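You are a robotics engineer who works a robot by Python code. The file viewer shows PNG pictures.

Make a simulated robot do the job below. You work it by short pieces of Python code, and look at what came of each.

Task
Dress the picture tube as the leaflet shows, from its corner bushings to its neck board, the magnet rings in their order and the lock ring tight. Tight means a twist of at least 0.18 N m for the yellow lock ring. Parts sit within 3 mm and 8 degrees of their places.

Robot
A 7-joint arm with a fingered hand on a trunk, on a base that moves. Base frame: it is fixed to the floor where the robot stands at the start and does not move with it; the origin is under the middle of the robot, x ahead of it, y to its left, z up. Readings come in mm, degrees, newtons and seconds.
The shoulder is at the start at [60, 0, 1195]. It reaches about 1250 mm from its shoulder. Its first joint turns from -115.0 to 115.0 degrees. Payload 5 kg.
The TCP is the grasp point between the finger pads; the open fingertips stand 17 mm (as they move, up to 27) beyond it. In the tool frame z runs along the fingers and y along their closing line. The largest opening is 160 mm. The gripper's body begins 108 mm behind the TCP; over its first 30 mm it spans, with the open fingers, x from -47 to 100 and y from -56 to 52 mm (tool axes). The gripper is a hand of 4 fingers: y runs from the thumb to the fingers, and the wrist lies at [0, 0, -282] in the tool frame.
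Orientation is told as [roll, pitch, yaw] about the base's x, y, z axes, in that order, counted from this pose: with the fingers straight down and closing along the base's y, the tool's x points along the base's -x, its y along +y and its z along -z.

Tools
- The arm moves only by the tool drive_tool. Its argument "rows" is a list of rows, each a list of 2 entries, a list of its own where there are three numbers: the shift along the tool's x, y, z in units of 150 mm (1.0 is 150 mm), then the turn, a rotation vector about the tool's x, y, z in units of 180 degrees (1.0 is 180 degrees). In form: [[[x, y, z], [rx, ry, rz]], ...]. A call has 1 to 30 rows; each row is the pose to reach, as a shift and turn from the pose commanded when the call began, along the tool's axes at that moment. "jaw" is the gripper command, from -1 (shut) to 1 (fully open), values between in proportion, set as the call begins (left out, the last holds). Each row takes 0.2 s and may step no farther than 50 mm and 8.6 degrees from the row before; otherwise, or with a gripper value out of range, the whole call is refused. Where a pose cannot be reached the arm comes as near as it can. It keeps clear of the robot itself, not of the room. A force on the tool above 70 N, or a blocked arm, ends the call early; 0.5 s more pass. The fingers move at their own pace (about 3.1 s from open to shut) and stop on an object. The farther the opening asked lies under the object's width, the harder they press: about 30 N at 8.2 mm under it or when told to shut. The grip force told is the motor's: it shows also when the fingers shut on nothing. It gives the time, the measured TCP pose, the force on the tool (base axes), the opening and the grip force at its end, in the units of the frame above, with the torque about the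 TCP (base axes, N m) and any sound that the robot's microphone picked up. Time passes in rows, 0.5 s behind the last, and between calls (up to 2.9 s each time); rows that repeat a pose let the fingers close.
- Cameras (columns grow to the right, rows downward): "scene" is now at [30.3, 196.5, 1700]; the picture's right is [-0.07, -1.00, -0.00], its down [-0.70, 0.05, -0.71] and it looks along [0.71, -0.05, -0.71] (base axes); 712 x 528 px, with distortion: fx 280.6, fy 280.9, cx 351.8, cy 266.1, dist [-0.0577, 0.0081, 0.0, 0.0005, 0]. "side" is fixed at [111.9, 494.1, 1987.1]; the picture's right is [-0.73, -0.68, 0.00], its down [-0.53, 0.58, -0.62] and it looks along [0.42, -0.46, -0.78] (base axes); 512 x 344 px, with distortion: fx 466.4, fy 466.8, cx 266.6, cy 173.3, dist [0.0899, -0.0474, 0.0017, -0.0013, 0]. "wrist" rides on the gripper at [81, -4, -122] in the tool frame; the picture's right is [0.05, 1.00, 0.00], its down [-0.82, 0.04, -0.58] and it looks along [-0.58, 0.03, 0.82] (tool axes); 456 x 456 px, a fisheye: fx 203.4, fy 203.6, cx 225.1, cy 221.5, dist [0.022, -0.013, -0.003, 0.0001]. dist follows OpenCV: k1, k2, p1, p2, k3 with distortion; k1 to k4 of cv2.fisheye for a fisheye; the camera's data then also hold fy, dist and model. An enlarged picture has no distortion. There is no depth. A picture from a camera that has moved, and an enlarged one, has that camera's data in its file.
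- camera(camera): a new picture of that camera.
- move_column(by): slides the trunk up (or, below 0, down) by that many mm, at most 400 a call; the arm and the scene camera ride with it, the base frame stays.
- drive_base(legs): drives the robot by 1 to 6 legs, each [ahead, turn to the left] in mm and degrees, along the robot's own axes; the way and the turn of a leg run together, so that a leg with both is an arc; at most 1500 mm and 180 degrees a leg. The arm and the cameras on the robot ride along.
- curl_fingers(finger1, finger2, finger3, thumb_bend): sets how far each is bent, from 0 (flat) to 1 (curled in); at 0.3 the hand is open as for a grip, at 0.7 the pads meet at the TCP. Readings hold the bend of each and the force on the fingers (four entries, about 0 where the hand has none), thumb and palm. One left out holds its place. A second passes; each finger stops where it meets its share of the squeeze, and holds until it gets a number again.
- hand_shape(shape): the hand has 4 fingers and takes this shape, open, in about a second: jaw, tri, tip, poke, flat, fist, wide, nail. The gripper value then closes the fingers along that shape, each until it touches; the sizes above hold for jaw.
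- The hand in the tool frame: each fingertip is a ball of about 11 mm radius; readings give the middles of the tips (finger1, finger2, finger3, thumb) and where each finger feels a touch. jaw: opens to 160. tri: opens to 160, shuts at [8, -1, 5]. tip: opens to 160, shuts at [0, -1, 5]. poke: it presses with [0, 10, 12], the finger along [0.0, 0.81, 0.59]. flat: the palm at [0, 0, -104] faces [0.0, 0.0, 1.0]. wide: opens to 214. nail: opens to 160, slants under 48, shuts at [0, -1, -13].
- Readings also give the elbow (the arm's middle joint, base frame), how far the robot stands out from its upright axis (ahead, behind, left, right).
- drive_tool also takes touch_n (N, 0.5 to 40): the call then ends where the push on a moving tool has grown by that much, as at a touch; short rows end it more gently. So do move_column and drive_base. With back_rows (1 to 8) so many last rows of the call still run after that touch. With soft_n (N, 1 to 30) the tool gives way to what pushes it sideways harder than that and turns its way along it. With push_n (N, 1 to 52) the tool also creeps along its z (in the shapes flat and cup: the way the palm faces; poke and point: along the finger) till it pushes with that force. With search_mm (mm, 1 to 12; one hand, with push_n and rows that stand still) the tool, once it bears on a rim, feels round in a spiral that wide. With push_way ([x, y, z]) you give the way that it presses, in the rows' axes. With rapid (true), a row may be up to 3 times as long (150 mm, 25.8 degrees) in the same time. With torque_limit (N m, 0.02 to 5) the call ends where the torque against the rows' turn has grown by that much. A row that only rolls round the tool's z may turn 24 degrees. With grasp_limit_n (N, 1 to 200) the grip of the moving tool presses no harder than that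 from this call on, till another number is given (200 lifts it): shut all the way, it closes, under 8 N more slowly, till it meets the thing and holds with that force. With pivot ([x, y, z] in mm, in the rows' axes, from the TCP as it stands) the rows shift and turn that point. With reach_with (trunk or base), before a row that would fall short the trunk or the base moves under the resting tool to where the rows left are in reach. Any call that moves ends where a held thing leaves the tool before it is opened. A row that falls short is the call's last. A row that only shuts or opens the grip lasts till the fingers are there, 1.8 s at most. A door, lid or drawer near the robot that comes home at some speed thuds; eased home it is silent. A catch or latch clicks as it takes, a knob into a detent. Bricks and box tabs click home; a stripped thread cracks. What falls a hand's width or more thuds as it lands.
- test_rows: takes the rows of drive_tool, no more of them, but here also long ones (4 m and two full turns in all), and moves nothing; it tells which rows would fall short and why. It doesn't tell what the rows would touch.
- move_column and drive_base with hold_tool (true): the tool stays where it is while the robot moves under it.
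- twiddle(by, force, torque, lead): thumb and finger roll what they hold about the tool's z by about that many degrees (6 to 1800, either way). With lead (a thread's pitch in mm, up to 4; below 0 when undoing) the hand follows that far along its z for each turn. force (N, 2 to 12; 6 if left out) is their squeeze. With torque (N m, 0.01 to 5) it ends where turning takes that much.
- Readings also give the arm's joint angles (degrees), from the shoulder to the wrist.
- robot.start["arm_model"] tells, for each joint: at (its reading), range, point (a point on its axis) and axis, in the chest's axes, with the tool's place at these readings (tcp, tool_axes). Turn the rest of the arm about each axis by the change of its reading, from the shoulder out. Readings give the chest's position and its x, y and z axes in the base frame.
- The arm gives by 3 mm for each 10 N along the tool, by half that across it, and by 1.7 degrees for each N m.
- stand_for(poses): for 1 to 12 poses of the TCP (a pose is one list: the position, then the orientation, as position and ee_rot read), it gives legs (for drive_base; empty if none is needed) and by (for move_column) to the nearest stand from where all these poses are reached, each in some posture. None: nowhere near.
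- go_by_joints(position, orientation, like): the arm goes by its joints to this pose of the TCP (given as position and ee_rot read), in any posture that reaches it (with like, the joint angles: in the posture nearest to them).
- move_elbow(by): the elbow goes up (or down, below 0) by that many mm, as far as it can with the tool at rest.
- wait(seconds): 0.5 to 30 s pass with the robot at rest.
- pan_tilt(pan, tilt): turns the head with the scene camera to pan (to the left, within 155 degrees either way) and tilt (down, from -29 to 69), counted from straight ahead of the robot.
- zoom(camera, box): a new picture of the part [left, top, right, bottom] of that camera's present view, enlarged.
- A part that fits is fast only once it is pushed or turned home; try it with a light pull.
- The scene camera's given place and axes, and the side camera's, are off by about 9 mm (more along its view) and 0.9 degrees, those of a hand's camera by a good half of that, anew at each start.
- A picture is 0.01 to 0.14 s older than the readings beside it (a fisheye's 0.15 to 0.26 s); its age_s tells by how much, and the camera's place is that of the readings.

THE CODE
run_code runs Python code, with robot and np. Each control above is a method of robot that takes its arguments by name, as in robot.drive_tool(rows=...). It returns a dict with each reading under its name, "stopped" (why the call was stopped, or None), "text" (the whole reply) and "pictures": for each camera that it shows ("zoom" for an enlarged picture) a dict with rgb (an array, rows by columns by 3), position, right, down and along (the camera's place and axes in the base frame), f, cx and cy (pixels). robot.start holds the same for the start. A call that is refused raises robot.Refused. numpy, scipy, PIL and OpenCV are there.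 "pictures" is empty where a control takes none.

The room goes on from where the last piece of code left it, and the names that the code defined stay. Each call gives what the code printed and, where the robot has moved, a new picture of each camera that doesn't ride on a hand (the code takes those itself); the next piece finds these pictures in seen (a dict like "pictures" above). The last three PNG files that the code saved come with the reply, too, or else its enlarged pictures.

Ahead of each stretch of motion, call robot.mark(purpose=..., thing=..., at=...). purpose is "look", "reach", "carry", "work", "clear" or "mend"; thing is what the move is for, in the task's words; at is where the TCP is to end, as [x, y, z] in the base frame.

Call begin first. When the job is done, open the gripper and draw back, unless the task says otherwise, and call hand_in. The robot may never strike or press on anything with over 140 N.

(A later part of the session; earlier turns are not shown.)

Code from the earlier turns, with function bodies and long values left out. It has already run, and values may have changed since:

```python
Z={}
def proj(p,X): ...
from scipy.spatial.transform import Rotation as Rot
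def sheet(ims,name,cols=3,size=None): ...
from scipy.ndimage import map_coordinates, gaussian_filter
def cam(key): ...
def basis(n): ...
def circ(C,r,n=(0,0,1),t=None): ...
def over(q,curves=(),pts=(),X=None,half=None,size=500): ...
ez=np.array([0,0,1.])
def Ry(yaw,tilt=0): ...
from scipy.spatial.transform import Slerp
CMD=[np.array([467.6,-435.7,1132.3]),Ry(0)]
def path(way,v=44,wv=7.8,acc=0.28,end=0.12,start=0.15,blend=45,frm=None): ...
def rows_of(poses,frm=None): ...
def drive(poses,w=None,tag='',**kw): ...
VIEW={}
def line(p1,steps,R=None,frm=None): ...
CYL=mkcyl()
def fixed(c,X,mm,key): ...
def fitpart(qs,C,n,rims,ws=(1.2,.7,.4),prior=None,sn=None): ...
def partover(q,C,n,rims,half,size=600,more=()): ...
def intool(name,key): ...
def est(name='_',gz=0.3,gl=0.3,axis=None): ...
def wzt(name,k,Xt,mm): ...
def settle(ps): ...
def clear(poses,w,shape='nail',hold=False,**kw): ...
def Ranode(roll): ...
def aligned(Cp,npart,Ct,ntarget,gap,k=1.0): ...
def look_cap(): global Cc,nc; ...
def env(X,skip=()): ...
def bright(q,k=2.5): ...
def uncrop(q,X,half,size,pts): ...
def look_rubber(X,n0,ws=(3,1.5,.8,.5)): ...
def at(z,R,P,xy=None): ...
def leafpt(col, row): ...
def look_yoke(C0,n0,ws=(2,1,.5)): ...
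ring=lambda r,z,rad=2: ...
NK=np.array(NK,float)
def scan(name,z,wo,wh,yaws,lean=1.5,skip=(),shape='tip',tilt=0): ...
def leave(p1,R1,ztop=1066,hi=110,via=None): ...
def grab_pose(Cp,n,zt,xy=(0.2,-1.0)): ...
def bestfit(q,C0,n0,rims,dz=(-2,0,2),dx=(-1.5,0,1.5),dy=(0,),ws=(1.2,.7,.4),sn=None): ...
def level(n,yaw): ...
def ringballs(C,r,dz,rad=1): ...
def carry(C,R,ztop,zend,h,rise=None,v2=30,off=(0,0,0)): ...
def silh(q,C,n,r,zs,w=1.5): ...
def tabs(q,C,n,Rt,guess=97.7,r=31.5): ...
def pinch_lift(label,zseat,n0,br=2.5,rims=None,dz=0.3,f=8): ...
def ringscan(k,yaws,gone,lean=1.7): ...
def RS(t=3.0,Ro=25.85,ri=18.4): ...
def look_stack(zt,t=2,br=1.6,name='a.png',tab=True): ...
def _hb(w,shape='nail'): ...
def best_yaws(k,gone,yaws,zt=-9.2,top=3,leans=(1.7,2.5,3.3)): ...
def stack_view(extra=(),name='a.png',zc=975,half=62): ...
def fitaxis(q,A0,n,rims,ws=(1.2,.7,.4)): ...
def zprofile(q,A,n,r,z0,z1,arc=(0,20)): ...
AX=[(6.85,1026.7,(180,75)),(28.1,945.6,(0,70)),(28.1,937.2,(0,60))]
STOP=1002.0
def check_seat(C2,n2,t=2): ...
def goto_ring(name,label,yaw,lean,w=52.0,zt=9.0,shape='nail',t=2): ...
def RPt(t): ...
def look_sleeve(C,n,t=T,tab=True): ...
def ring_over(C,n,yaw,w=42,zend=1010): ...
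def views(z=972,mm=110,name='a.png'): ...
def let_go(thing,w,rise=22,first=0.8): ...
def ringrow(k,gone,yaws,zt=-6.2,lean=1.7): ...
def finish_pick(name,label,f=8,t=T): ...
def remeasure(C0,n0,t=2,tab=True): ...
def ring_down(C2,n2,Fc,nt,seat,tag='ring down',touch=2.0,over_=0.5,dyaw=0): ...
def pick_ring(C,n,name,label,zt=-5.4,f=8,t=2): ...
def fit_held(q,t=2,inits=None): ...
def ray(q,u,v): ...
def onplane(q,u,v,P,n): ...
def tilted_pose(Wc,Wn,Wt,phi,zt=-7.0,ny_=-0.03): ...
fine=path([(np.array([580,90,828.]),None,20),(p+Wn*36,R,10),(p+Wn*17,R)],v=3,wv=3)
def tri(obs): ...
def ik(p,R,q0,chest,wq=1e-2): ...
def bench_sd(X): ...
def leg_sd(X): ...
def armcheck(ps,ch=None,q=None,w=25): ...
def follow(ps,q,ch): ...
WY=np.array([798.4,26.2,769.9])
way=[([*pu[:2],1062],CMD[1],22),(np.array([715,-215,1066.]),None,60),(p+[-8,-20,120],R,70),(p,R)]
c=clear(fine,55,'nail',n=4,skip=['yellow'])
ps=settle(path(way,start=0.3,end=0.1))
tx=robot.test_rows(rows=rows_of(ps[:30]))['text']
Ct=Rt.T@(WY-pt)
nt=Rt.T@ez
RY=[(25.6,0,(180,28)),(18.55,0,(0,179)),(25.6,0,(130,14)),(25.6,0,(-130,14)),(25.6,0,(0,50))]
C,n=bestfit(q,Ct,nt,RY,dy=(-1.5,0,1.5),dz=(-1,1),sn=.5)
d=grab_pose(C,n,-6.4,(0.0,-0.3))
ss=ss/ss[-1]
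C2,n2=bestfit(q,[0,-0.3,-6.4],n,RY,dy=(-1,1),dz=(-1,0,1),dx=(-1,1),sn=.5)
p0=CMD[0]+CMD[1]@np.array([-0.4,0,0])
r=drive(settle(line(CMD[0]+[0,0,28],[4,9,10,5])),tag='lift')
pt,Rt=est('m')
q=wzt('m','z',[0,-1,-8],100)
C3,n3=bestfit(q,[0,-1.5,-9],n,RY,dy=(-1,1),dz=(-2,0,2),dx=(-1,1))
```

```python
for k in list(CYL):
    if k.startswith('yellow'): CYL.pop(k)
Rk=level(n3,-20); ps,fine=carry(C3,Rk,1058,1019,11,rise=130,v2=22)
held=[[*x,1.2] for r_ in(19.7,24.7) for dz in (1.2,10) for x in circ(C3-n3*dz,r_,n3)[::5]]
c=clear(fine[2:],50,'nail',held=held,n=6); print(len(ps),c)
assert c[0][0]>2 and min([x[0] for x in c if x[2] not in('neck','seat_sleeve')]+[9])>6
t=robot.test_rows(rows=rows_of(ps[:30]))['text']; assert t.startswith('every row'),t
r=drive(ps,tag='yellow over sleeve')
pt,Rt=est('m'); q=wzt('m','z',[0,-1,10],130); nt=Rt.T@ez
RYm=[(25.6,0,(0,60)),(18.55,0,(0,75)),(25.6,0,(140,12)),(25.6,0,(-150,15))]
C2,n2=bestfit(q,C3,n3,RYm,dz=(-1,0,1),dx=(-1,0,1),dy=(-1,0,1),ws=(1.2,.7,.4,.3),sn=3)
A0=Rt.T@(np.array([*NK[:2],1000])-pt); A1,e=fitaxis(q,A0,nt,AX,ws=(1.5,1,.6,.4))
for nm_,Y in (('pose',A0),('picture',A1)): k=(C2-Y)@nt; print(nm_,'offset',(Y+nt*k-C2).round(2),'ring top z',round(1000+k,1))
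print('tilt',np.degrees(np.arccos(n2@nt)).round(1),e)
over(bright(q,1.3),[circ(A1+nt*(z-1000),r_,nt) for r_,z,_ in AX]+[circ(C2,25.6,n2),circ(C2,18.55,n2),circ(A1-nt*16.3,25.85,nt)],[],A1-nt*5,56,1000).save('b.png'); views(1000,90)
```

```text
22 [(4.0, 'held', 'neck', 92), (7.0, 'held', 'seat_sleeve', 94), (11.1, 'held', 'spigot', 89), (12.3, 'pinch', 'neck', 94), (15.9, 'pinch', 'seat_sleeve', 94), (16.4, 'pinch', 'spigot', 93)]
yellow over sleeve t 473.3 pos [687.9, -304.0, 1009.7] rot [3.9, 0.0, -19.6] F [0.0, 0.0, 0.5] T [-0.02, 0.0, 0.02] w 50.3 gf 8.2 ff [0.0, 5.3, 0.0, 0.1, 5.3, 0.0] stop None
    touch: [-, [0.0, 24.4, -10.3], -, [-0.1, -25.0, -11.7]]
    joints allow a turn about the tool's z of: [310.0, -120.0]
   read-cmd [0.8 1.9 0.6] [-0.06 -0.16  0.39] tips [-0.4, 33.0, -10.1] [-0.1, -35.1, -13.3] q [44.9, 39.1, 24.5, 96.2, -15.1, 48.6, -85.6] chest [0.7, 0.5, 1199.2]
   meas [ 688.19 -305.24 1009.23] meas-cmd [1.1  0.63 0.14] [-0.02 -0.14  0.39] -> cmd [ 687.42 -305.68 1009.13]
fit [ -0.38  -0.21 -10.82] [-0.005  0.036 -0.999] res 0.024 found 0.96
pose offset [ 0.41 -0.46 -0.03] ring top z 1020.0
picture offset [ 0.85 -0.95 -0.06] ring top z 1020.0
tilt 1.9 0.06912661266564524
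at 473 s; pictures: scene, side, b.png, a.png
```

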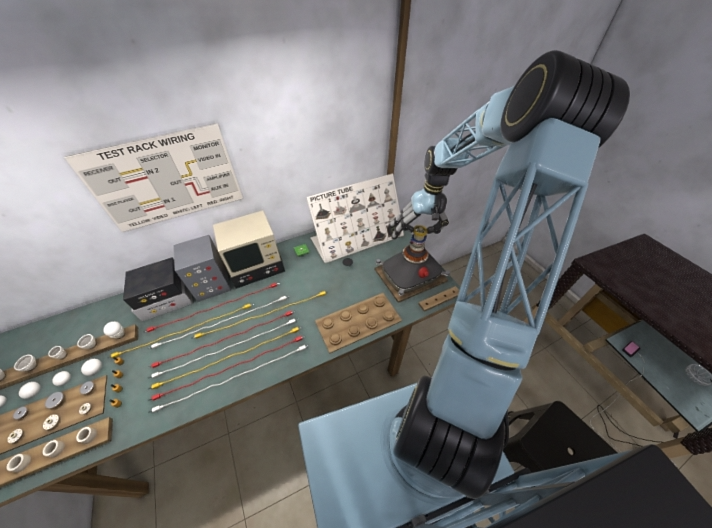

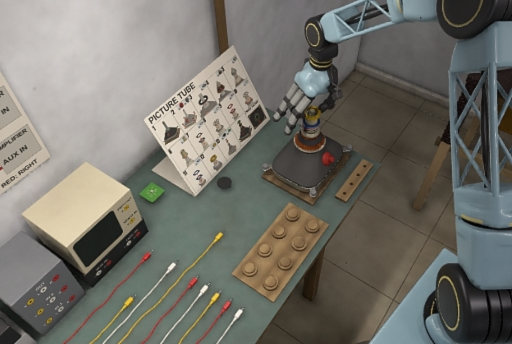

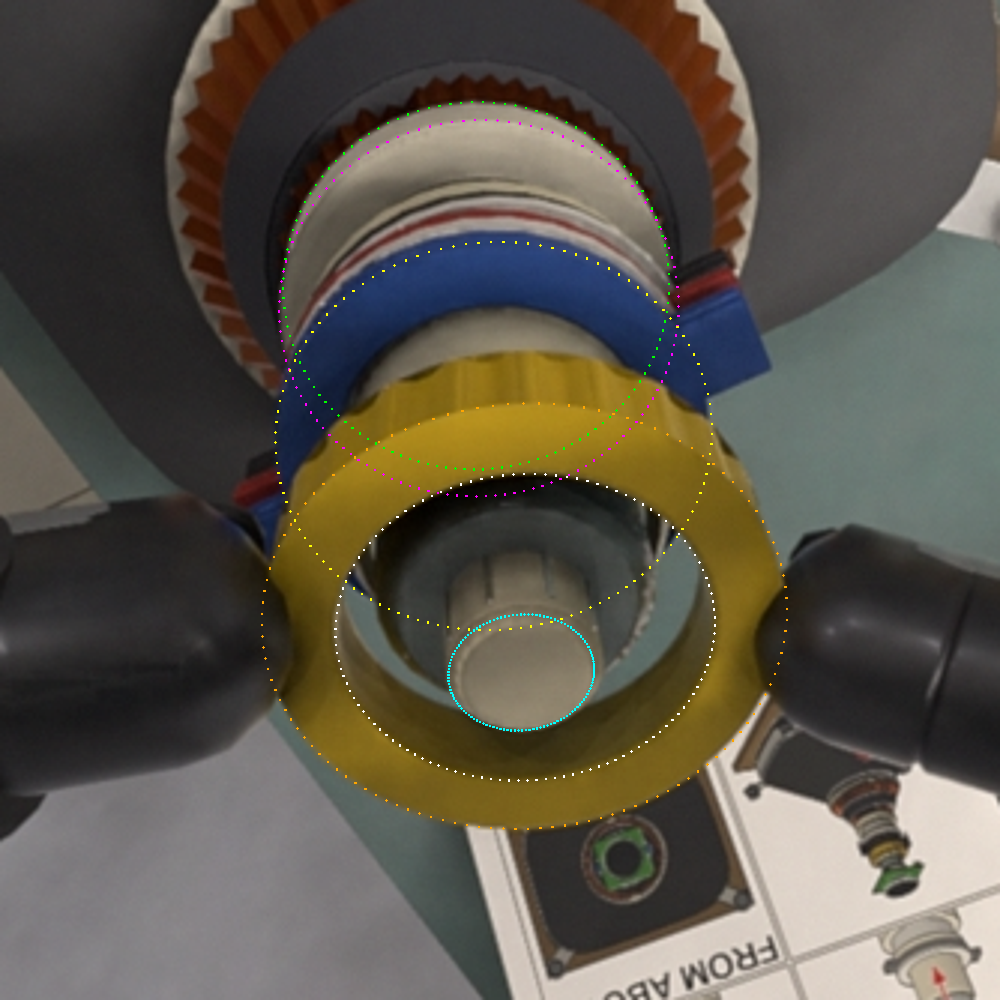

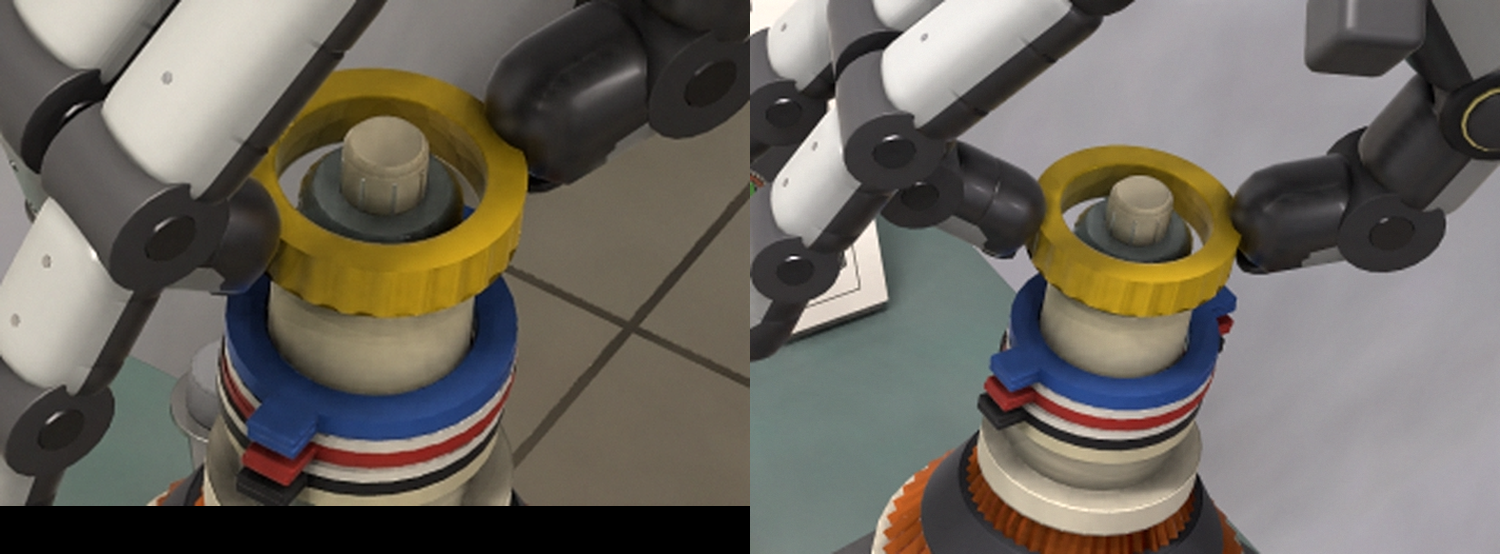

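```python
Fc=(A1*2+A0)/3+nt*(STOP-1000)+np.array([0.1,0.15,0])
k=(C2-Fc)@nt; p1,R1=aligned(C2,n2,Fc,nt,k); tot=k+7.0; print(k,tot)
ds=[1.0,2.8,4.8]+list(np.arange(6.6,tot+1.2,1.8)); sl=Slerp([0,1],Rot.from_matrix([CMD[1],R1])); p0=CMD[0].copy()
r=drive([(p0+(p1-p0)*min(1,(i+1)/2)-ez*d,sl(min(1,(i+1)/2)).as_matrix()) for i,d in enumerate(ds)],tag='yellow down',touch_n=2.0)
pt,Rt=est('m',gz=1 if r['stopped'] else .3); print('went %.1f of %.1f'%(p1[2]-CMD[0][2],tot))
def look_yellow(C0,n0,name='b.png'):
    pt,Rt=VIEW['m']['tool']; q=wzt('m','z',[0,-1,0],120); nt=Rt.T@ez
    C2,n2=bestfit(q,C0,n0,RYm,dz=(-1,0,1),dx=(-1,0,1),dy=(-1,0,1),ws=(1.2,.7,.4,.3),sn=3)
    A0=Rt.T@(np.array([*NK[:2],1000])-pt); A1,e=fitaxis(q,A0,nt,AX,ws=(1.5,1,.6,.4))
    for nm_,Y in (('pose',A0),('picture',A1)): k=(C2-Y)@nt; print(nm_,'offset',(Y+nt*k-C2).round(2),'ring top z',round(1000+k,1))
    print('tilt',np.degrees(np.arccos(n2@nt)).round(1),(n2-nt).round(3),e)
    over(bright(q,1.3),[circ(A1+nt*(z-1000),r_,nt) for r_,z,_ in AX]+[circ(C2,25.6,n2),circ(C2,18.55,n2)],[],A1-nt*5,50,900).save(name); return C2,n2,A1,nt
C2,n2,A1,nt=look_yellow(C2,n2); views(995,80)
```

```text
17.980033233358835 24.980033233358835
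yellow down t 476.5 pos [687.3, -304.9, 988.3] rot [2.2, 0.0, -19.9] F [0.0, 0.3, -1.5] T [-0.03, 0.03, 0.0] w 41.7 gf 8.2 ff [0.0, 6.1, 0.0, 0.1, 6.5, 0.0] stop stopped in row 13: the force on the tool changed by as much as was asked; the commanded pose now lies on the row's line, as far along as the tool got
    touch: [-, [0.2, 24.6, -9.6], -, [-0.2, -24.9, -12.3]]
    joints allow a turn about the tool's z of: [310.0, -120.0]
    stopped in row 13: the force on the tool changed by as much as was asked; the commanded pose now lies on the row's line, as far along as the tool got
   read-cmd [0.9 1.5 3.8] [0.22 0.11 0.01] tips [0.6, 32.4, -10.8] [-0.1, -35.1, -13.3] q [43.1, 40.2, 22.7, 96.9, -17.0, 46.6, -83.6] chest [0.8, 0.5, 1199.1]
   meas [ 687.06 -306.51  986.82] meas-cmd [ 0.68 -0.16  2.32] [0.26 0.1  0.02] -> cmd [ 686.59 -306.4   986.82]
went 22.3 of 25.0
fit [  2.36   0.22 -16.11] [-0.061 -0.045 -0.997] res 0.060 found 0.83
pose offset [-2.93  0.28  0.01] ring top z 1002.9
picture offset [-2.12 -0.44 -0.02] ring top z 1004.5
tilt 6.0 [-0.061 -0.084  0.002] 0.07863353189988716
at 477 s; pictures: scene, side, b.png, a.png
```

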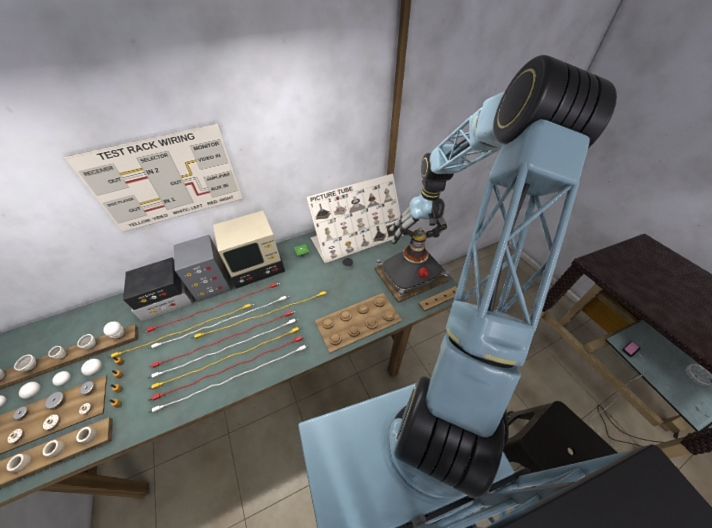

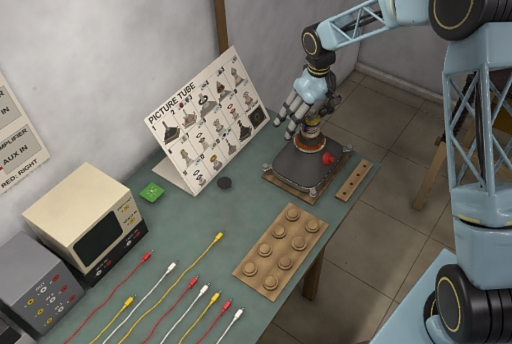

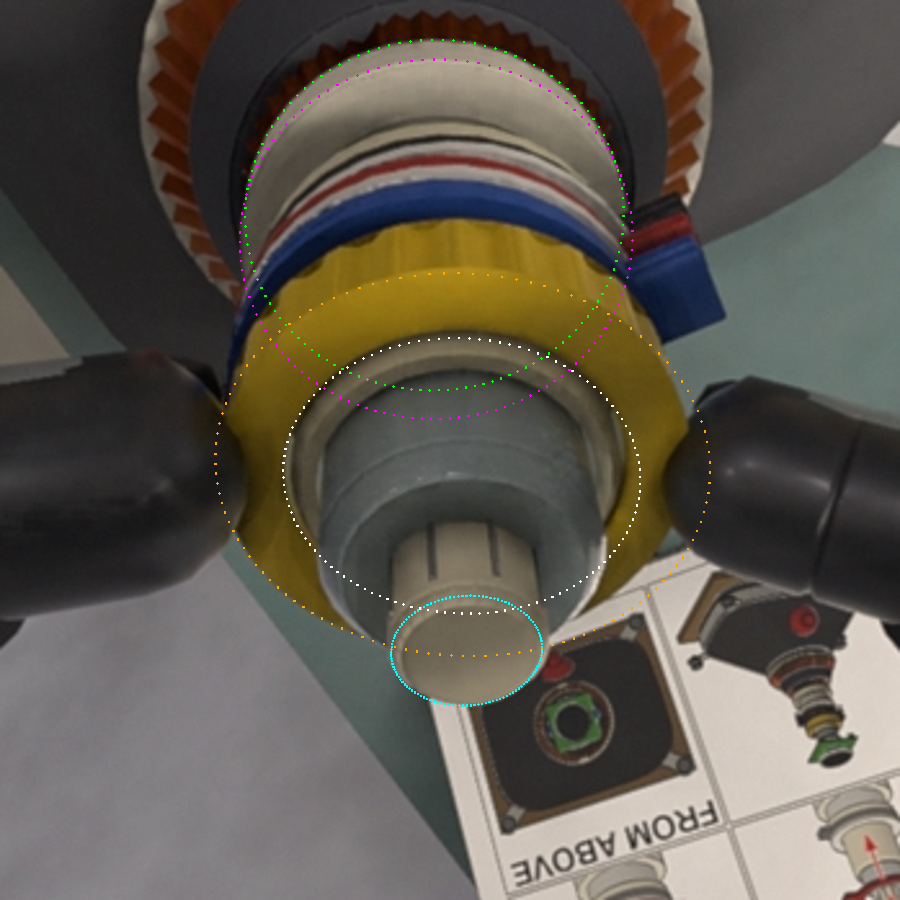

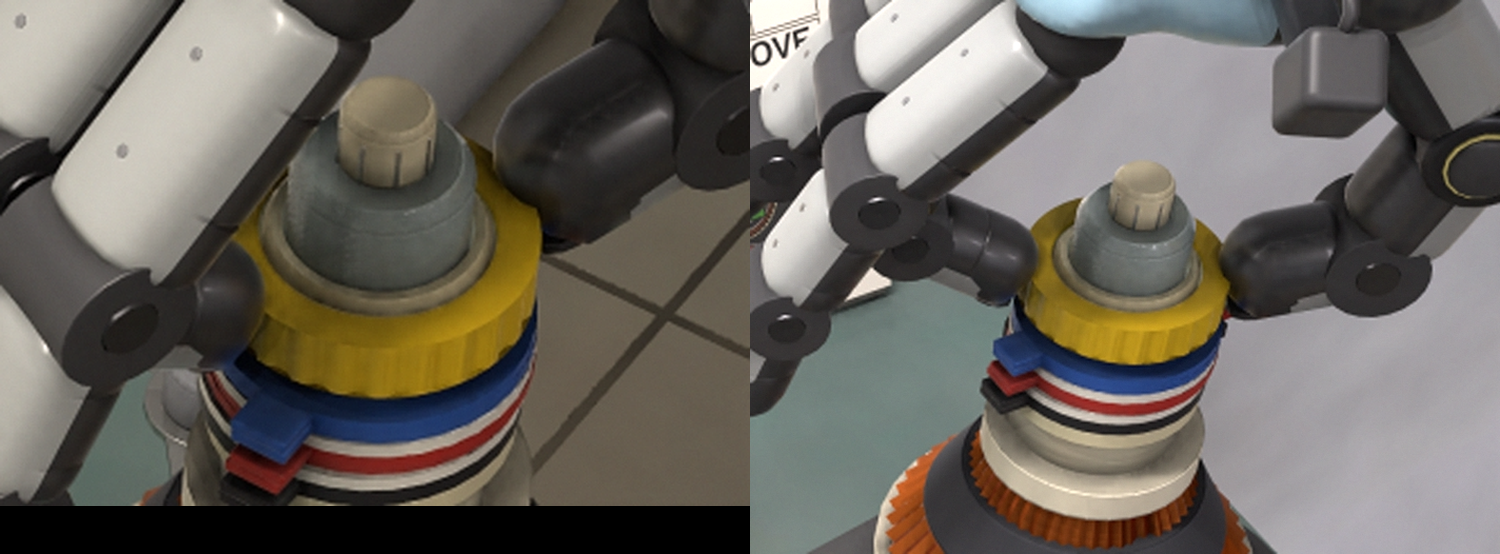

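```python
def zfit(q,A,n,r,z0,z1,arc,name=''):
    """edge strength of the rim of radius r about the axis (A at z=1000), for each height"""
    img=gaussian_filter(q['rgb'].astype(float),(.8,.8,0)); a,b,n=basis(n); v=q['position']-A; t0=np.arctan2(v@b,v@a); t=t0+np.radians(arc[0]+np.linspace(-arc[1],arc[1],40))
    zs=np.arange(z0,z1,.1); V=[]
    for z in zs:
        G=proj(q,circ(A+n*(z-1000),r,n,t)); V.append([map_coordinates(img[...,c],[G[:,1],G[:,0]],order=1).mean() for c in range(3)])
    V=np.array(V); g=np.linalg.norm(np.gradient(V,axis=0),axis=1)*10
    pk=[i for i in range(1,len(g)-1) if g[i]>g[i-1] and g[i]>=g[i+1] and g[i]>4]
    print(name,[(round(zs[i],1),int(g[i]),V[min(i+6,len(V)-1)].astype(int).tolist()) for i in pk])
def heights():
    for c,k in(('side','d_h'),('scene','s_h')):
        fixed(c,[*NK[:2],992],60,k); zfit(cam(k),np.array([*NK[:2],1000.]),ez,25.7,968,1004,(0,12),c)
heights()
q=intool('m','wm_z'); zfit(q,A1,nt,25.7,968,1004,(0,12),'wrist')
sheet([bright(Z['d_h'],1.5),bright(Z['s_h'],1.5)],'a.png',size=800)
```

```text
side [(np.float64(970.2), 35, [14, 12, 11]), (np.float64(970.6), 38, [25, 22, 20]), (np.float64(971.1), 52, [76, 55, 49]), (np.float64(971.6), 243, [69, 31, 27]), (np.float64(972.0), 71, [70, 22, 18]), (np.float64(972.8), 12, [77, 23, 19]), (np.float64(974.8), 7, [82, 33, 29]), (np.float64(975.8), 120, [111, 100, 91]), (np.float64(978.7), 81, [34, 42, 62]), (np.float64(983.7), 22, [19, 29, 51]), (np.float64(985.5), 12, [12, 21, 38]), (np.float64(989.1), 106, [84, 66, 15]), (np.float64(1000.1), 10, [91, 72, 12]), (np.float64(1003.8), 4, [83, 65, 12])]
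scene [(np.float64(968.9), 167, [133, 127, 120]), (np.float64(972.1), 101, [95, 42, 38]), (np.float64(974.8), 5, [99, 33, 29]), (np.float64(976.1), 125, [137, 119, 112]), (np.float64(979.1), 114, [42, 55, 86]), (np.float64(984.0), 21, [24, 37, 68]), (np.float64(986.1), 14, [15, 24, 47]), (np.float64(989.5), 104, [105, 85, 23]), (np.float64(1000.4), 9, [124, 99, 21]), (np.float64(1001.8), 9, [116, 93, 18]), (np.float64(1002.1), 9, [114, 91, 18]), (np.float64(1003.7), 10, [105, 84, 17])]
wrist [(np.float64(968.6), 62, [97, 91, 86]), (np.float64(972.1), 40, [85, 52, 48]), (np.float64(975.4), 59, [113, 92, 87]), (np.float64(979.4), 52, [50, 56, 78]), (np.float64(984.4), 11, [19, 34, 66]), (np.float64(989.9), 57, [83, 68, 28]), (np.float64(1000.9), 19, [127, 101, 20])]
at 477 s; pictures: a.png
```

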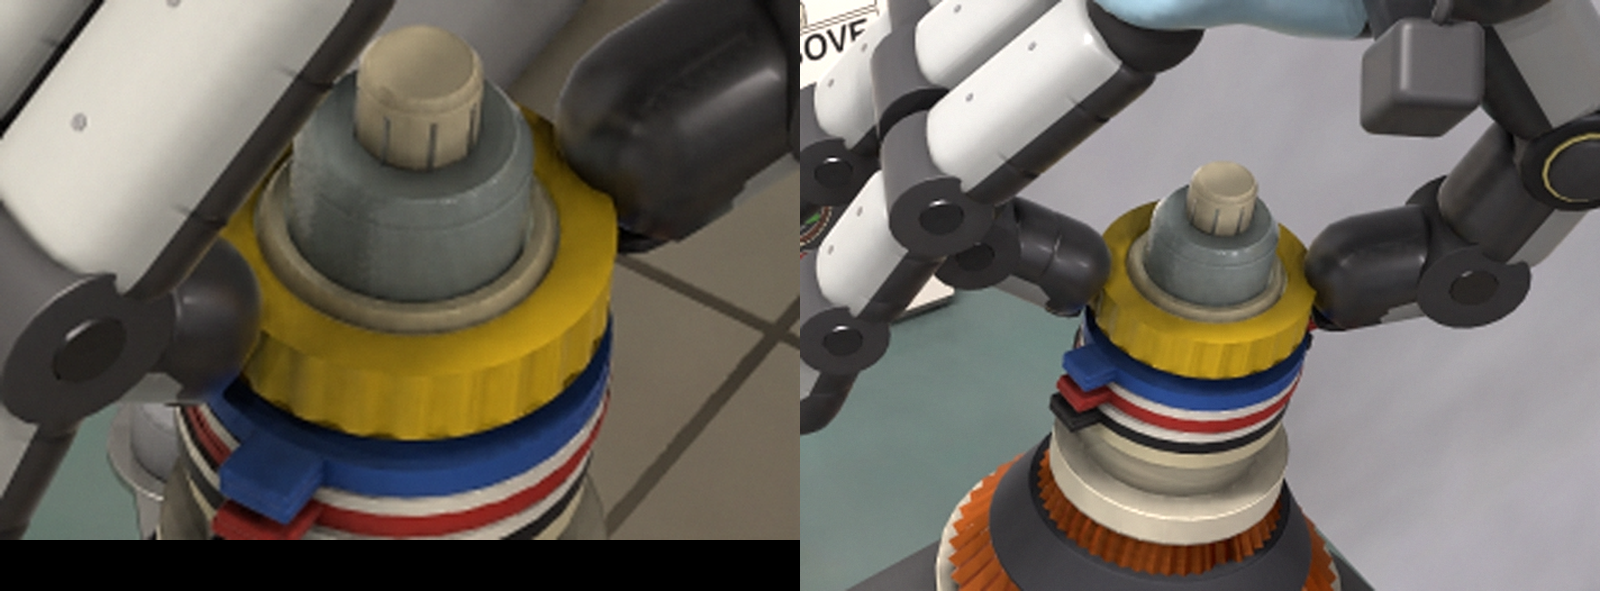

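```python
A0=VIEW['m']['tool'][1].T@(np.array([*NK[:2],1000])-VIEW['m']['tool'][0]); print('axis in tool',A1.round(2),A0.round(2),nt.round(3))
AXW=CMD[0]+CMD[1]@((A1*2+A0)/3); print(AXW)
def turn_poses(angs,lead=0.,A=None):
    A=AXW if A is None else A; out=[]
    for a in angs:
        Rz=Rot.from_euler('z',-a,degrees=True).as_matrix(); out.append((A+Rz@(CMD[0]-A)-ez*lead*a/360,Rz@CMD[1]))
    return out
angs=np.cumsum([0.01,3,6]+[8.3]*11+[6,3,.5]); ps=turn_poses(angs)
t=robot.test_rows(rows=rows_of(ps))['text']; assert t.startswith('every row'),t
robot.mark(purpose='work',thing='yellow lock ring',at=[687,-307,985])
r=drive(ps,tag='start thread',push_n=2.5,torque_limit=0.15)
pt,Rt=est('m',gz=1); heights(); sheet([bright(Z['d_h'],1.5),bright(Z['s_h'],1.5)],'a.png',size=800)
```

```text
axis in tool [  0.24  -0.4  -11.63] [ -0.57   0.39 -13.17] [-0.     0.04  -0.999]
[ 686.3892 -306.9395  998.9545]
start thread t 480.3 pos [687.9, -305.7, 985.8] rot [2.2, -0.2, -129.7] F [2.8, 1.9, 4.0] T [-0.02, 0.02, 0.04] w 44.3 gf 8.4 ff [0.0, 7.5, 0.0, 0.0, 6.3, 0.0] stop None
    touch: [-, [0.3, 26.2, -11.8], -, [0.8, -24.5, -14.1]]
    joints allow a turn about the tool's z of: [200.0, -230.0]
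   read-cmd [ 1.1  1.6 -1. ] [-0.12 -0.06  0.02] tips [-0.4, 34.0, -12.4] [0.5, -33.8, -14.9] q [20.5, 37.6, -7.1, 98.8, 5.4, 41.8, 9.7] chest [0.7, 0.8, 1199.2]
   meas [ 687.2  -305.88  984.96] meas-cmd [-0.03  1.13 -3.05] [-0.12 -0.11  0.04] -> cmd [ 686.82 -306.97  983.77]
side [(np.float64(970.2), 40, [17, 16, 15]), (np.float64(970.6), 51, [33, 30, 27]), (np.float64(971.1), 69, [72, 64, 59]), (np.float64(971.6), 218, [64, 49, 45]), (np.float64(971.9), 46, [62, 44, 40]), (np.float64(972.9), 4, [65, 43, 39]), (np.float64(975.0), 9, [63, 43, 39]), (np.float64(975.9), 45, [72, 65, 61]), (np.float64(979.1), 35, [45, 46, 53]), (np.float64(988.5), 15, [57, 53, 47]), (np.float64(989.9), 4, [62, 57, 46]), (np.float64(990.3), 4, [63, 57, 46]), (np.float64(991.2), 4, [66, 60, 46]), (np.float64(991.4), 4, [67, 60, 46]), (np.float64(998.6), 4, [73, 63, 36]), (np.float64(999.5), 18, [83, 71, 37]), (np.float64(1000.6), 4, [87, 74, 37]), (np.float64(1001.9), 9, [94, 80, 38]), (np.float64(1003.3), 15, [86, 72, 31])]
scene [(np.float64(978.1), 24, [40, 39, 39]), (np.float64(978.4), 25, [36, 35, 35]), (np.float64(995.7), 5, [46, 45, 47]), (np.float64(996.9), 6, [50, 49, 51]), (np.float64(997.9), 4, [53, 51, 54]), (np.float64(1001.1), 18, [68, 67, 68])]
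at 480 s; pictures: scene, side, a.png
```

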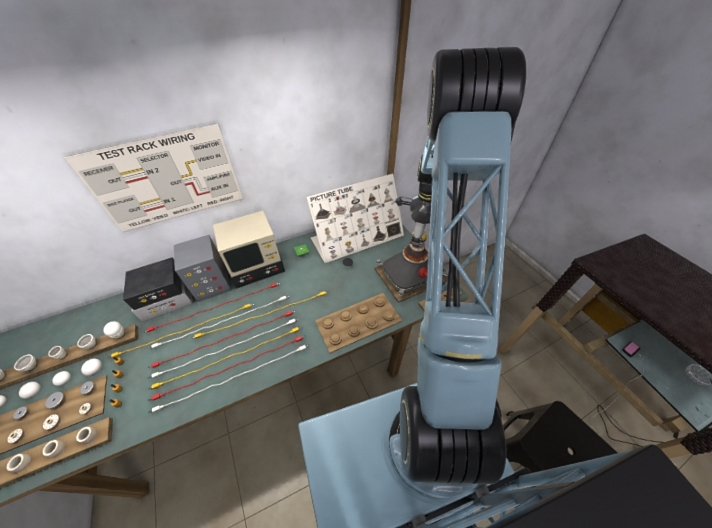

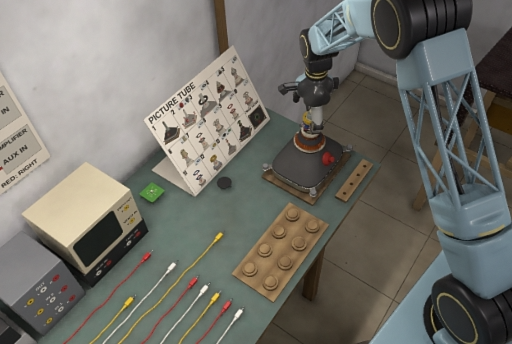

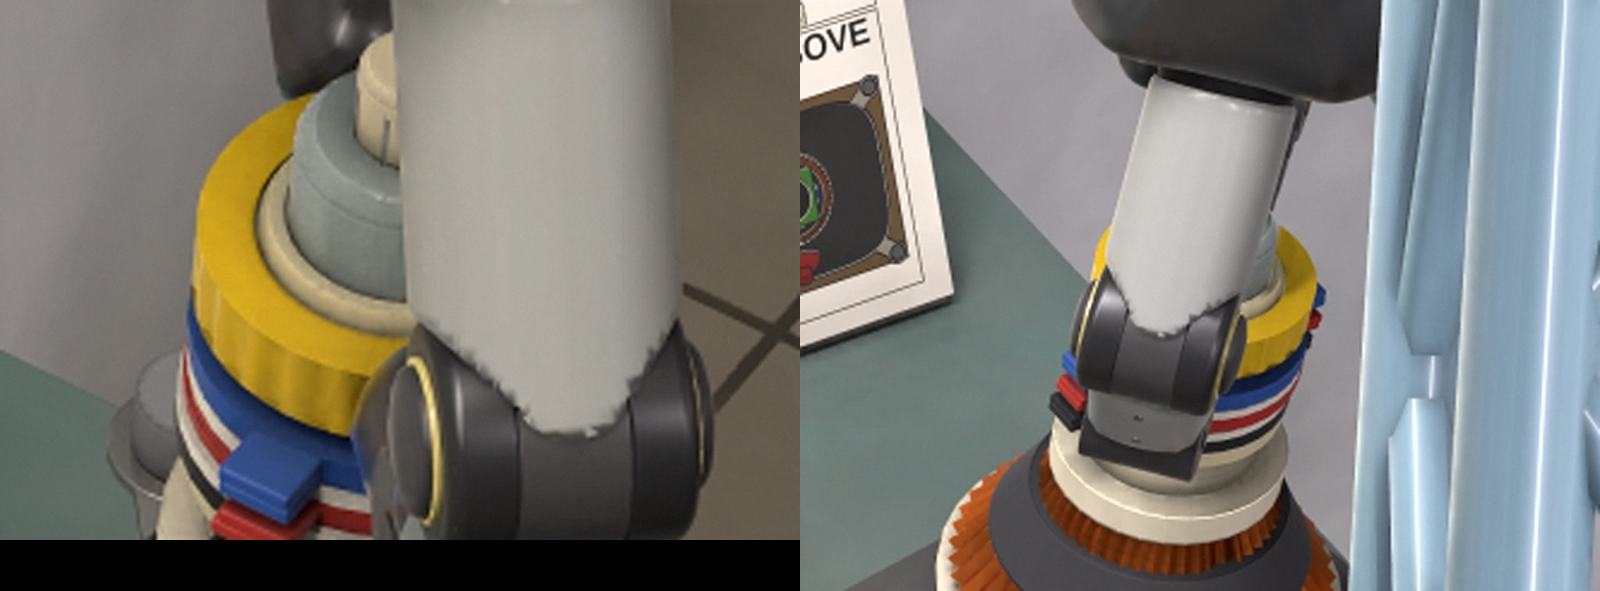

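```python
def wrist_axis(save='b.png'):
    pt,Rt=VIEW['m']['tool']; q=wzt('m','z',[0,-1,0],120); nt=Rt.T@ez
    A0=Rt.T@(np.array([*NK[:2],1000])-pt); A1,e=fitaxis(q,A0,nt,AX,ws=(1.5,1,.6,.4)); print('axis in tool',A1.round(2),'by pose',A0.round(2),nt.round(3),round(e,3))
    zfit(q,A1,nt,25.7,974,1003,(0,12),'wrist')
    over(bright(q,1.3),[circ(A1+nt*(z-1000),r_,nt) for r_,z,_ in AX],[],A1-nt*5,50,900).save(save); return A1,nt,q
A1,nt,q=wrist_axis()
zfit(cam('d_h'),np.array([*NK[:2],1000.]),ez,25.7,974,1003,(-35,8),'side'); zfit(cam('d_h'),np.array([*NK[:2],1000.]),ez,25.7,974,1003,(35,8),'side')
```

```text
axis in tool [ -0.7    0.87 -13.45] by pose [ -0.36   0.99 -15.01] [-0.002  0.04  -0.999] 0.069
wrist [(np.float64(975.5), 84, [156, 132, 124]), (np.float64(978.5), 82, [69, 79, 108]), (np.float64(982.8), 11, [38, 54, 93]), (np.float64(987.9), 69, [113, 94, 46]), (np.float64(999.1), 24, [165, 136, 33])]
side [(np.float64(974.7), 19, [34, 52, 89]), (np.float64(979.8), 6, [32, 48, 82]), (np.float64(983.3), 9, [26, 39, 68]), (np.float64(986.2), 11, [17, 27, 48]), (np.float64(988.6), 116, [101, 81, 24]), (np.float64(999.7), 28, [138, 110, 21])]
side [(np.float64(981.6), 4, [36, 35, 35]), (np.float64(982.3), 5, [38, 37, 37]), (np.float64(983.8), 6, [44, 42, 43]), (np.float64(984.8), 7, [48, 46, 47]), (np.float64(987.1), 11, [61, 59, 58]), (np.float64(988.9), 7, [61, 59, 58]), (np.float64(991.3), 18, [75, 73, 70]), (np.float64(994.8), 14, [98, 95, 90]), (np.float64(997.8), 12, [113, 110, 104])]
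at 480 s; pictures: b.png
```

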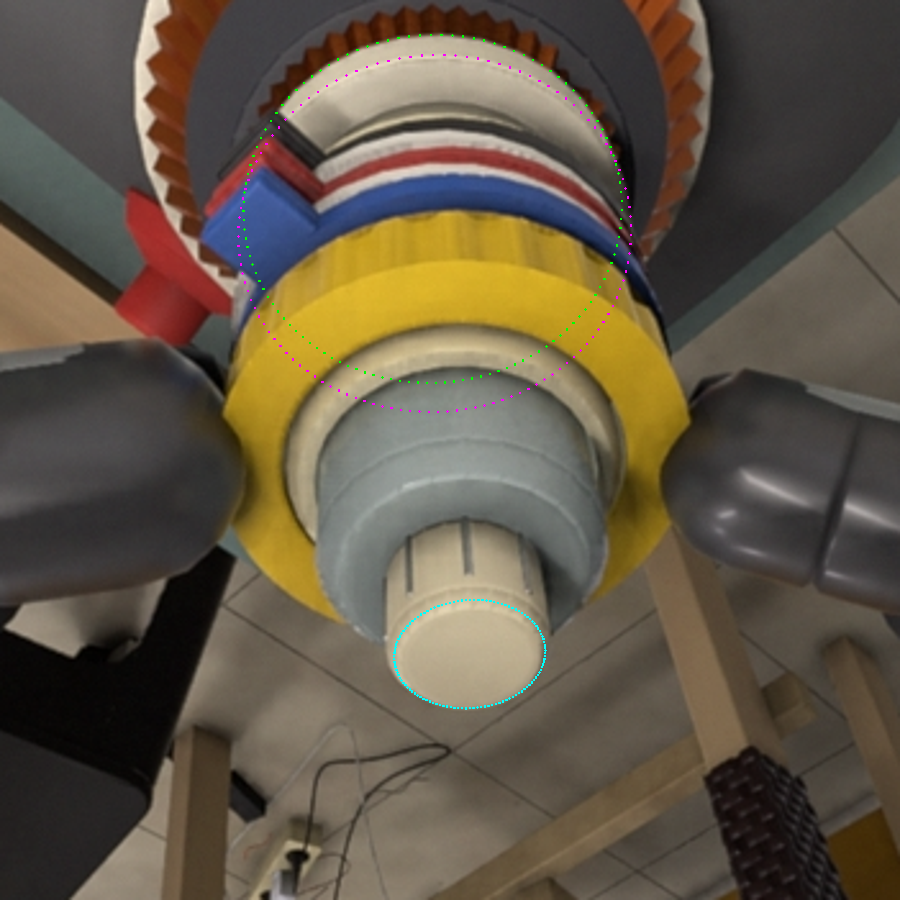

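```python
def yawof(R): return float(np.degrees(np.arctan2(R[1,1],R[0,1]))-90)
def ramp(total,vmax=22,acc=7,first=5,lastv=4):
    for N in range(1,60):
        i=np.arange(N); st=np.minimum(vmax,np.minimum(first+acc*i,lastv+acc*(N-1-i)))
        if st.sum()>=abs(total): break
    return np.cumsum(st)*total/st.sum()
y0=yawof(CMD[1]); G=CMD[0]+CMD[1]@np.array([0.3,0.9,-12.5]); print(y0,G)
pc=G-ez*12.5+ez*1.0     # TCP under the grip centre, hand upright, push relieved
a1=[3.0,9.5]; angs=list(9.5+ramp(180,first=13))
ps=[]
for a,f in zip(a1,(.5,1)):
    Rz=Rot.from_euler('z',-a,degrees=True).as_matrix(); R=Slerp([0,1],Rot.from_matrix([Rz@CMD[1],Ry(y0-a)]))(f).as_matrix(); ps.append((CMD[0]+(pc-CMD[0])*f,R))
ps+=[(pc-ez*0.6*a/190,Ry(y0-a)) for a in angs]
t=robot.test_rows(rows=rows_of(ps))['text']; print(t[:200]); assert t.startswith('every row'),t
r=drive(ps,tag='turn 1',torque_limit=0.15)
pt,Rt=est('m',gz=.5); A1,nt,q=wrist_axis(); heights(); sheet([bright(Z['d_h'],1.5),bright(Z['s_h'],1.5)],'a.png',size=800)
```

```text
-129.7139775125918 [ 687.3743 -307.0014  996.2903]
every row is in reach
fingertips at the last pose, as now bent (base frame): [[602.0, -254.0, 981.0], [665.0, -280.0, 997.0], [643.0, -209.0, 983.0], [709.0, -332.0, 1001.0]]
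turn 1 t 483.2 pos [687.2, -306.7, 985.4] rot [0.1, 0.0, 40.8] F [-0.3, -1.9, 1.1] T [-0.01, 0.02, 0.02] w 42.9 gf 8.4 ff [0.0, 5.8, 0.0, 0.1, 7.3, 0.1] stop None
    touch: [-, [0.5, 25.2, -12.4], -, [0.3, -23.8, -11.9]]
    joints allow a turn about the tool's z of: [10.0, -360.0]
   read-cmd [-0.2  0.3  1.2] [0.08 0.07 0.01] tips [0.6, 33.6, -12.0] [0.2, -34.0, -14.1] q [-7.9, 49.9, -50.6, 96.9, 45.5, 56.2, 169.5] chest [0.8, 1.0, 1199.2]
   meas [ 687.76 -306.82  984.75] meas-cmd [0.43 0.47 0.23] [0.13 0.07 0.03] -> cmd [ 687.5  -306.86  984.31]
axis in tool [  0.93   0.5  -14.64] by pose [  0.08   0.39 -15.3 ] [-0.001  0.003 -1.   ] 0.104
wrist [(np.float64(975.7), 49, [80, 70, 68]), (np.float64(978.1), 45, [32, 38, 55]), (np.float64(981.1), 5, [17, 28, 55]), (np.float64(983.3), 15, [9, 18, 39]), (np.float64(989.0), 32, [50, 39, 12]), (np.float64(990.1), 19, [67, 52, 9]), (np.float64(999.7), 6, [82, 65, 16])]
side [(np.float64(970.3), 22, [13, 13, 12]), (np.float64(970.7), 42, [23, 22, 21]), (np.float64(971.1), 45, [52, 51, 47]), (np.float64(971.6), 190, [53, 51, 48]), (np.float64(979.2), 36, [34, 33, 30]), (np.float64(982.2), 4, [33, 31, 30]), (np.float64(982.4), 4, [33, 32, 30]), (np.float64(983.3), 4, [35, 34, 32]), (np.float64(985.5), 7, [41, 40, 39]), (np.float64(986.3), 5, [43, 43, 41]), (np.float64(986.6), 4, [44, 44, 42]), (np.float64(987.4), 6, [46, 47, 45]), (np.float64(989.6), 4, [50, 52, 51]), (np.float64(990.6), 4, [52, 54, 54]), (np.float64(992.3), 4, [55, 59, 58]), (np.float64(993.4), 5, [57, 62, 62]), (np.float64(993.9), 4, [59, 63, 63]), (np.float64(994.1), 4, [59, 64, 64]), (np.float64(994.6), 5, [60, 65, 66]), (np.float64(995.1), 4, [61, 67, 67]), (np.float64(995.6), 4, [61, 68, 69])]
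scene []
at 483 s; pictures: scene, side, b.png, a.png
```

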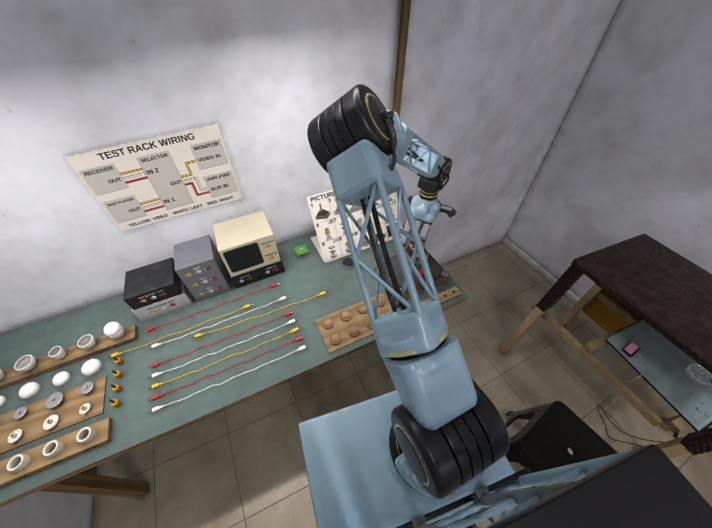

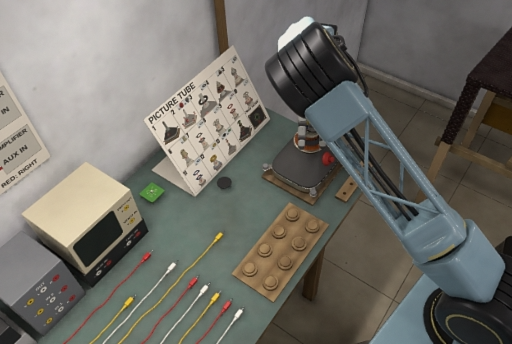

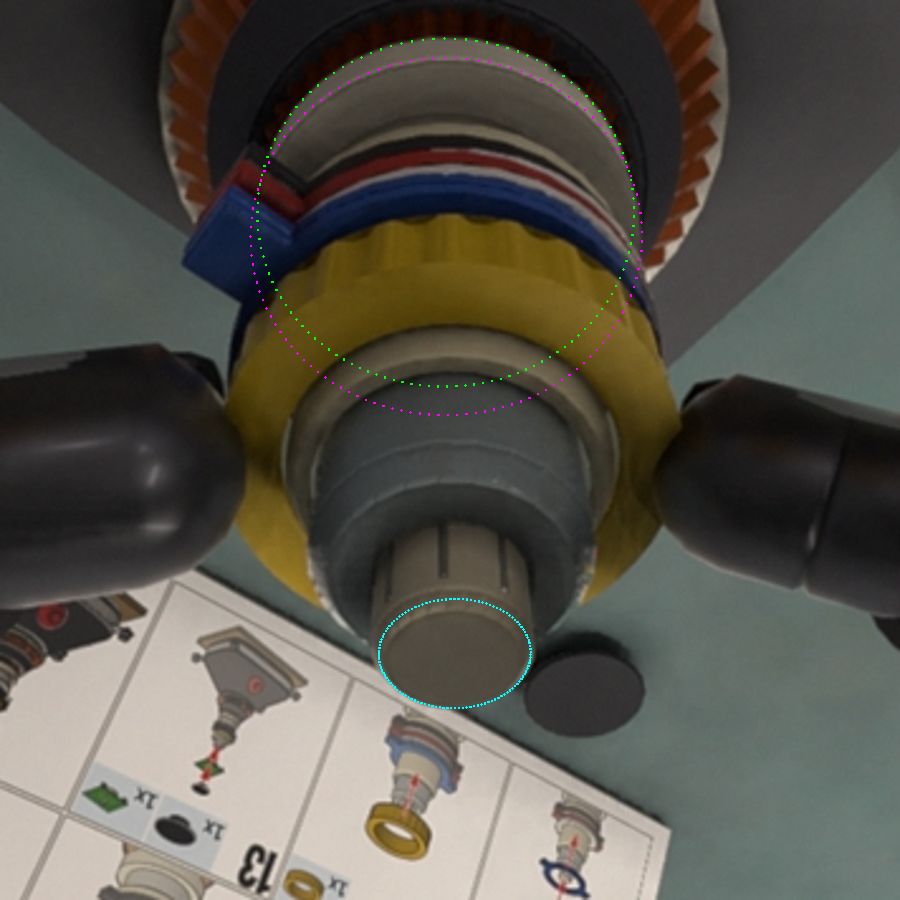

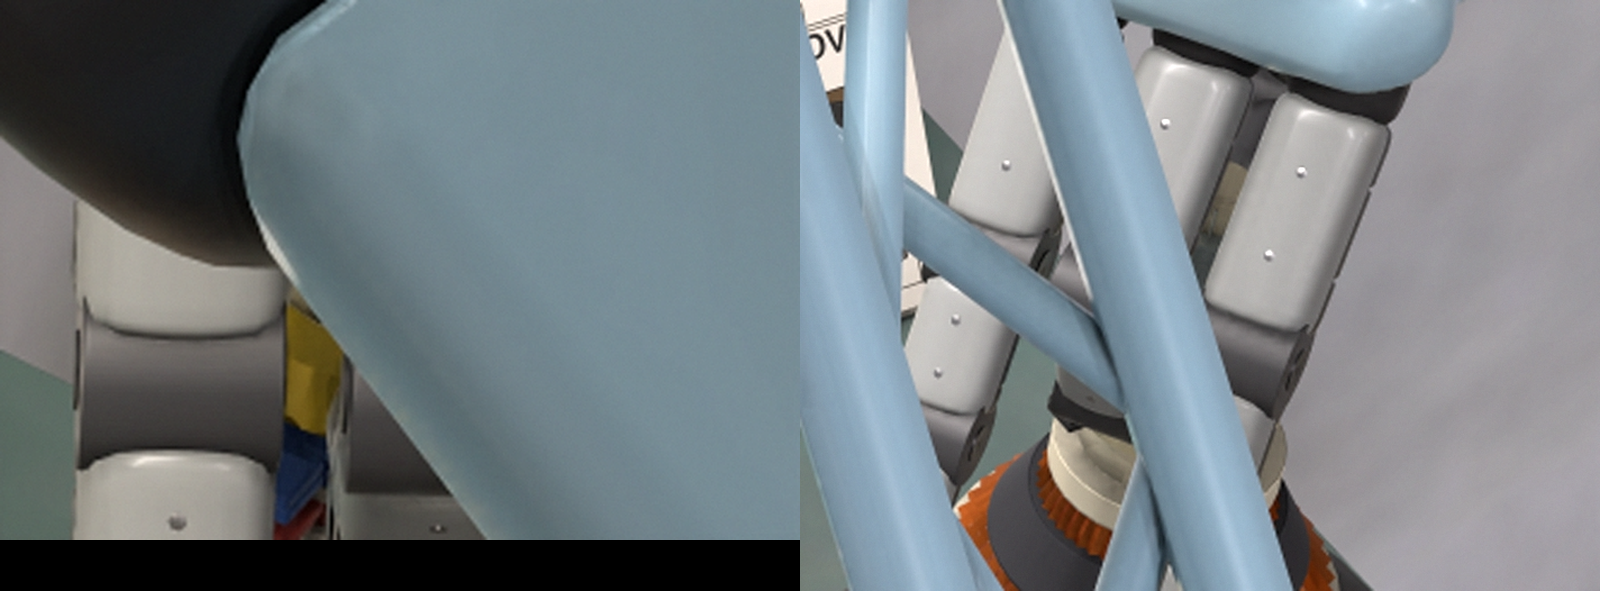

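```python
def fit_top(q,A1,nt,z0=998.5,save='a.png'):
    res=[]
    for z in (z0-1.5,z0,z0+1.5):
        C,n,e=fitpart([q],A1+nt*(z-1000),nt,[(25.6,0,(0,62)),(18.55,0,(0,100)),(25.6,0,(125,10)),(25.6,0,(-125,10))],ws=(.7,.5,.3),sn=.05)
        k=(C-A1)@nt; res.append((e,C)); print('top z %.2f'%(1000+k),'offset',(C-A1-nt*k).round(2),'res %.3f'%e,'in tool',C.round(2))
    C=min(res,key=lambda t:t[0])[1]
    over(bright(q,2.2),[circ(C,25.6,nt),circ(C,18.55,nt),circ(A1+nt*1.2,18,nt),circ(A1+nt*2,15,nt)],[],C,36,1100).save(save); return C
C=fit_top(q,A1,nt)
zfit(q,A1,nt,18.2,990,1012,(0,15),'r18')
```

```text
top z 996.74 offset [-1.34 -0.04  0.  ] res 0.025 in tool [ -0.41   0.44 -11.38]
top z 996.73 offset [-1.35 -0.04  0.  ] res 0.024 in tool [ -0.42   0.44 -11.37]
top z 996.73 offset [-1.35 -0.04  0.  ] res 0.023 in tool [ -0.42   0.44 -11.37]
r18 [(np.float64(998.2), 26, [39, 32, 13]), (np.float64(999.7), 29, [55, 49, 38]), (np.float64(1003.6), 9, [82, 75, 59]), (np.float64(1005.0), 35, [58, 54, 42]), (np.float64(1007.5), 33, [29, 28, 25]), (np.float64(1008.9), 18, [38, 39, 37])]
at 483 s; pictures: a.png
```

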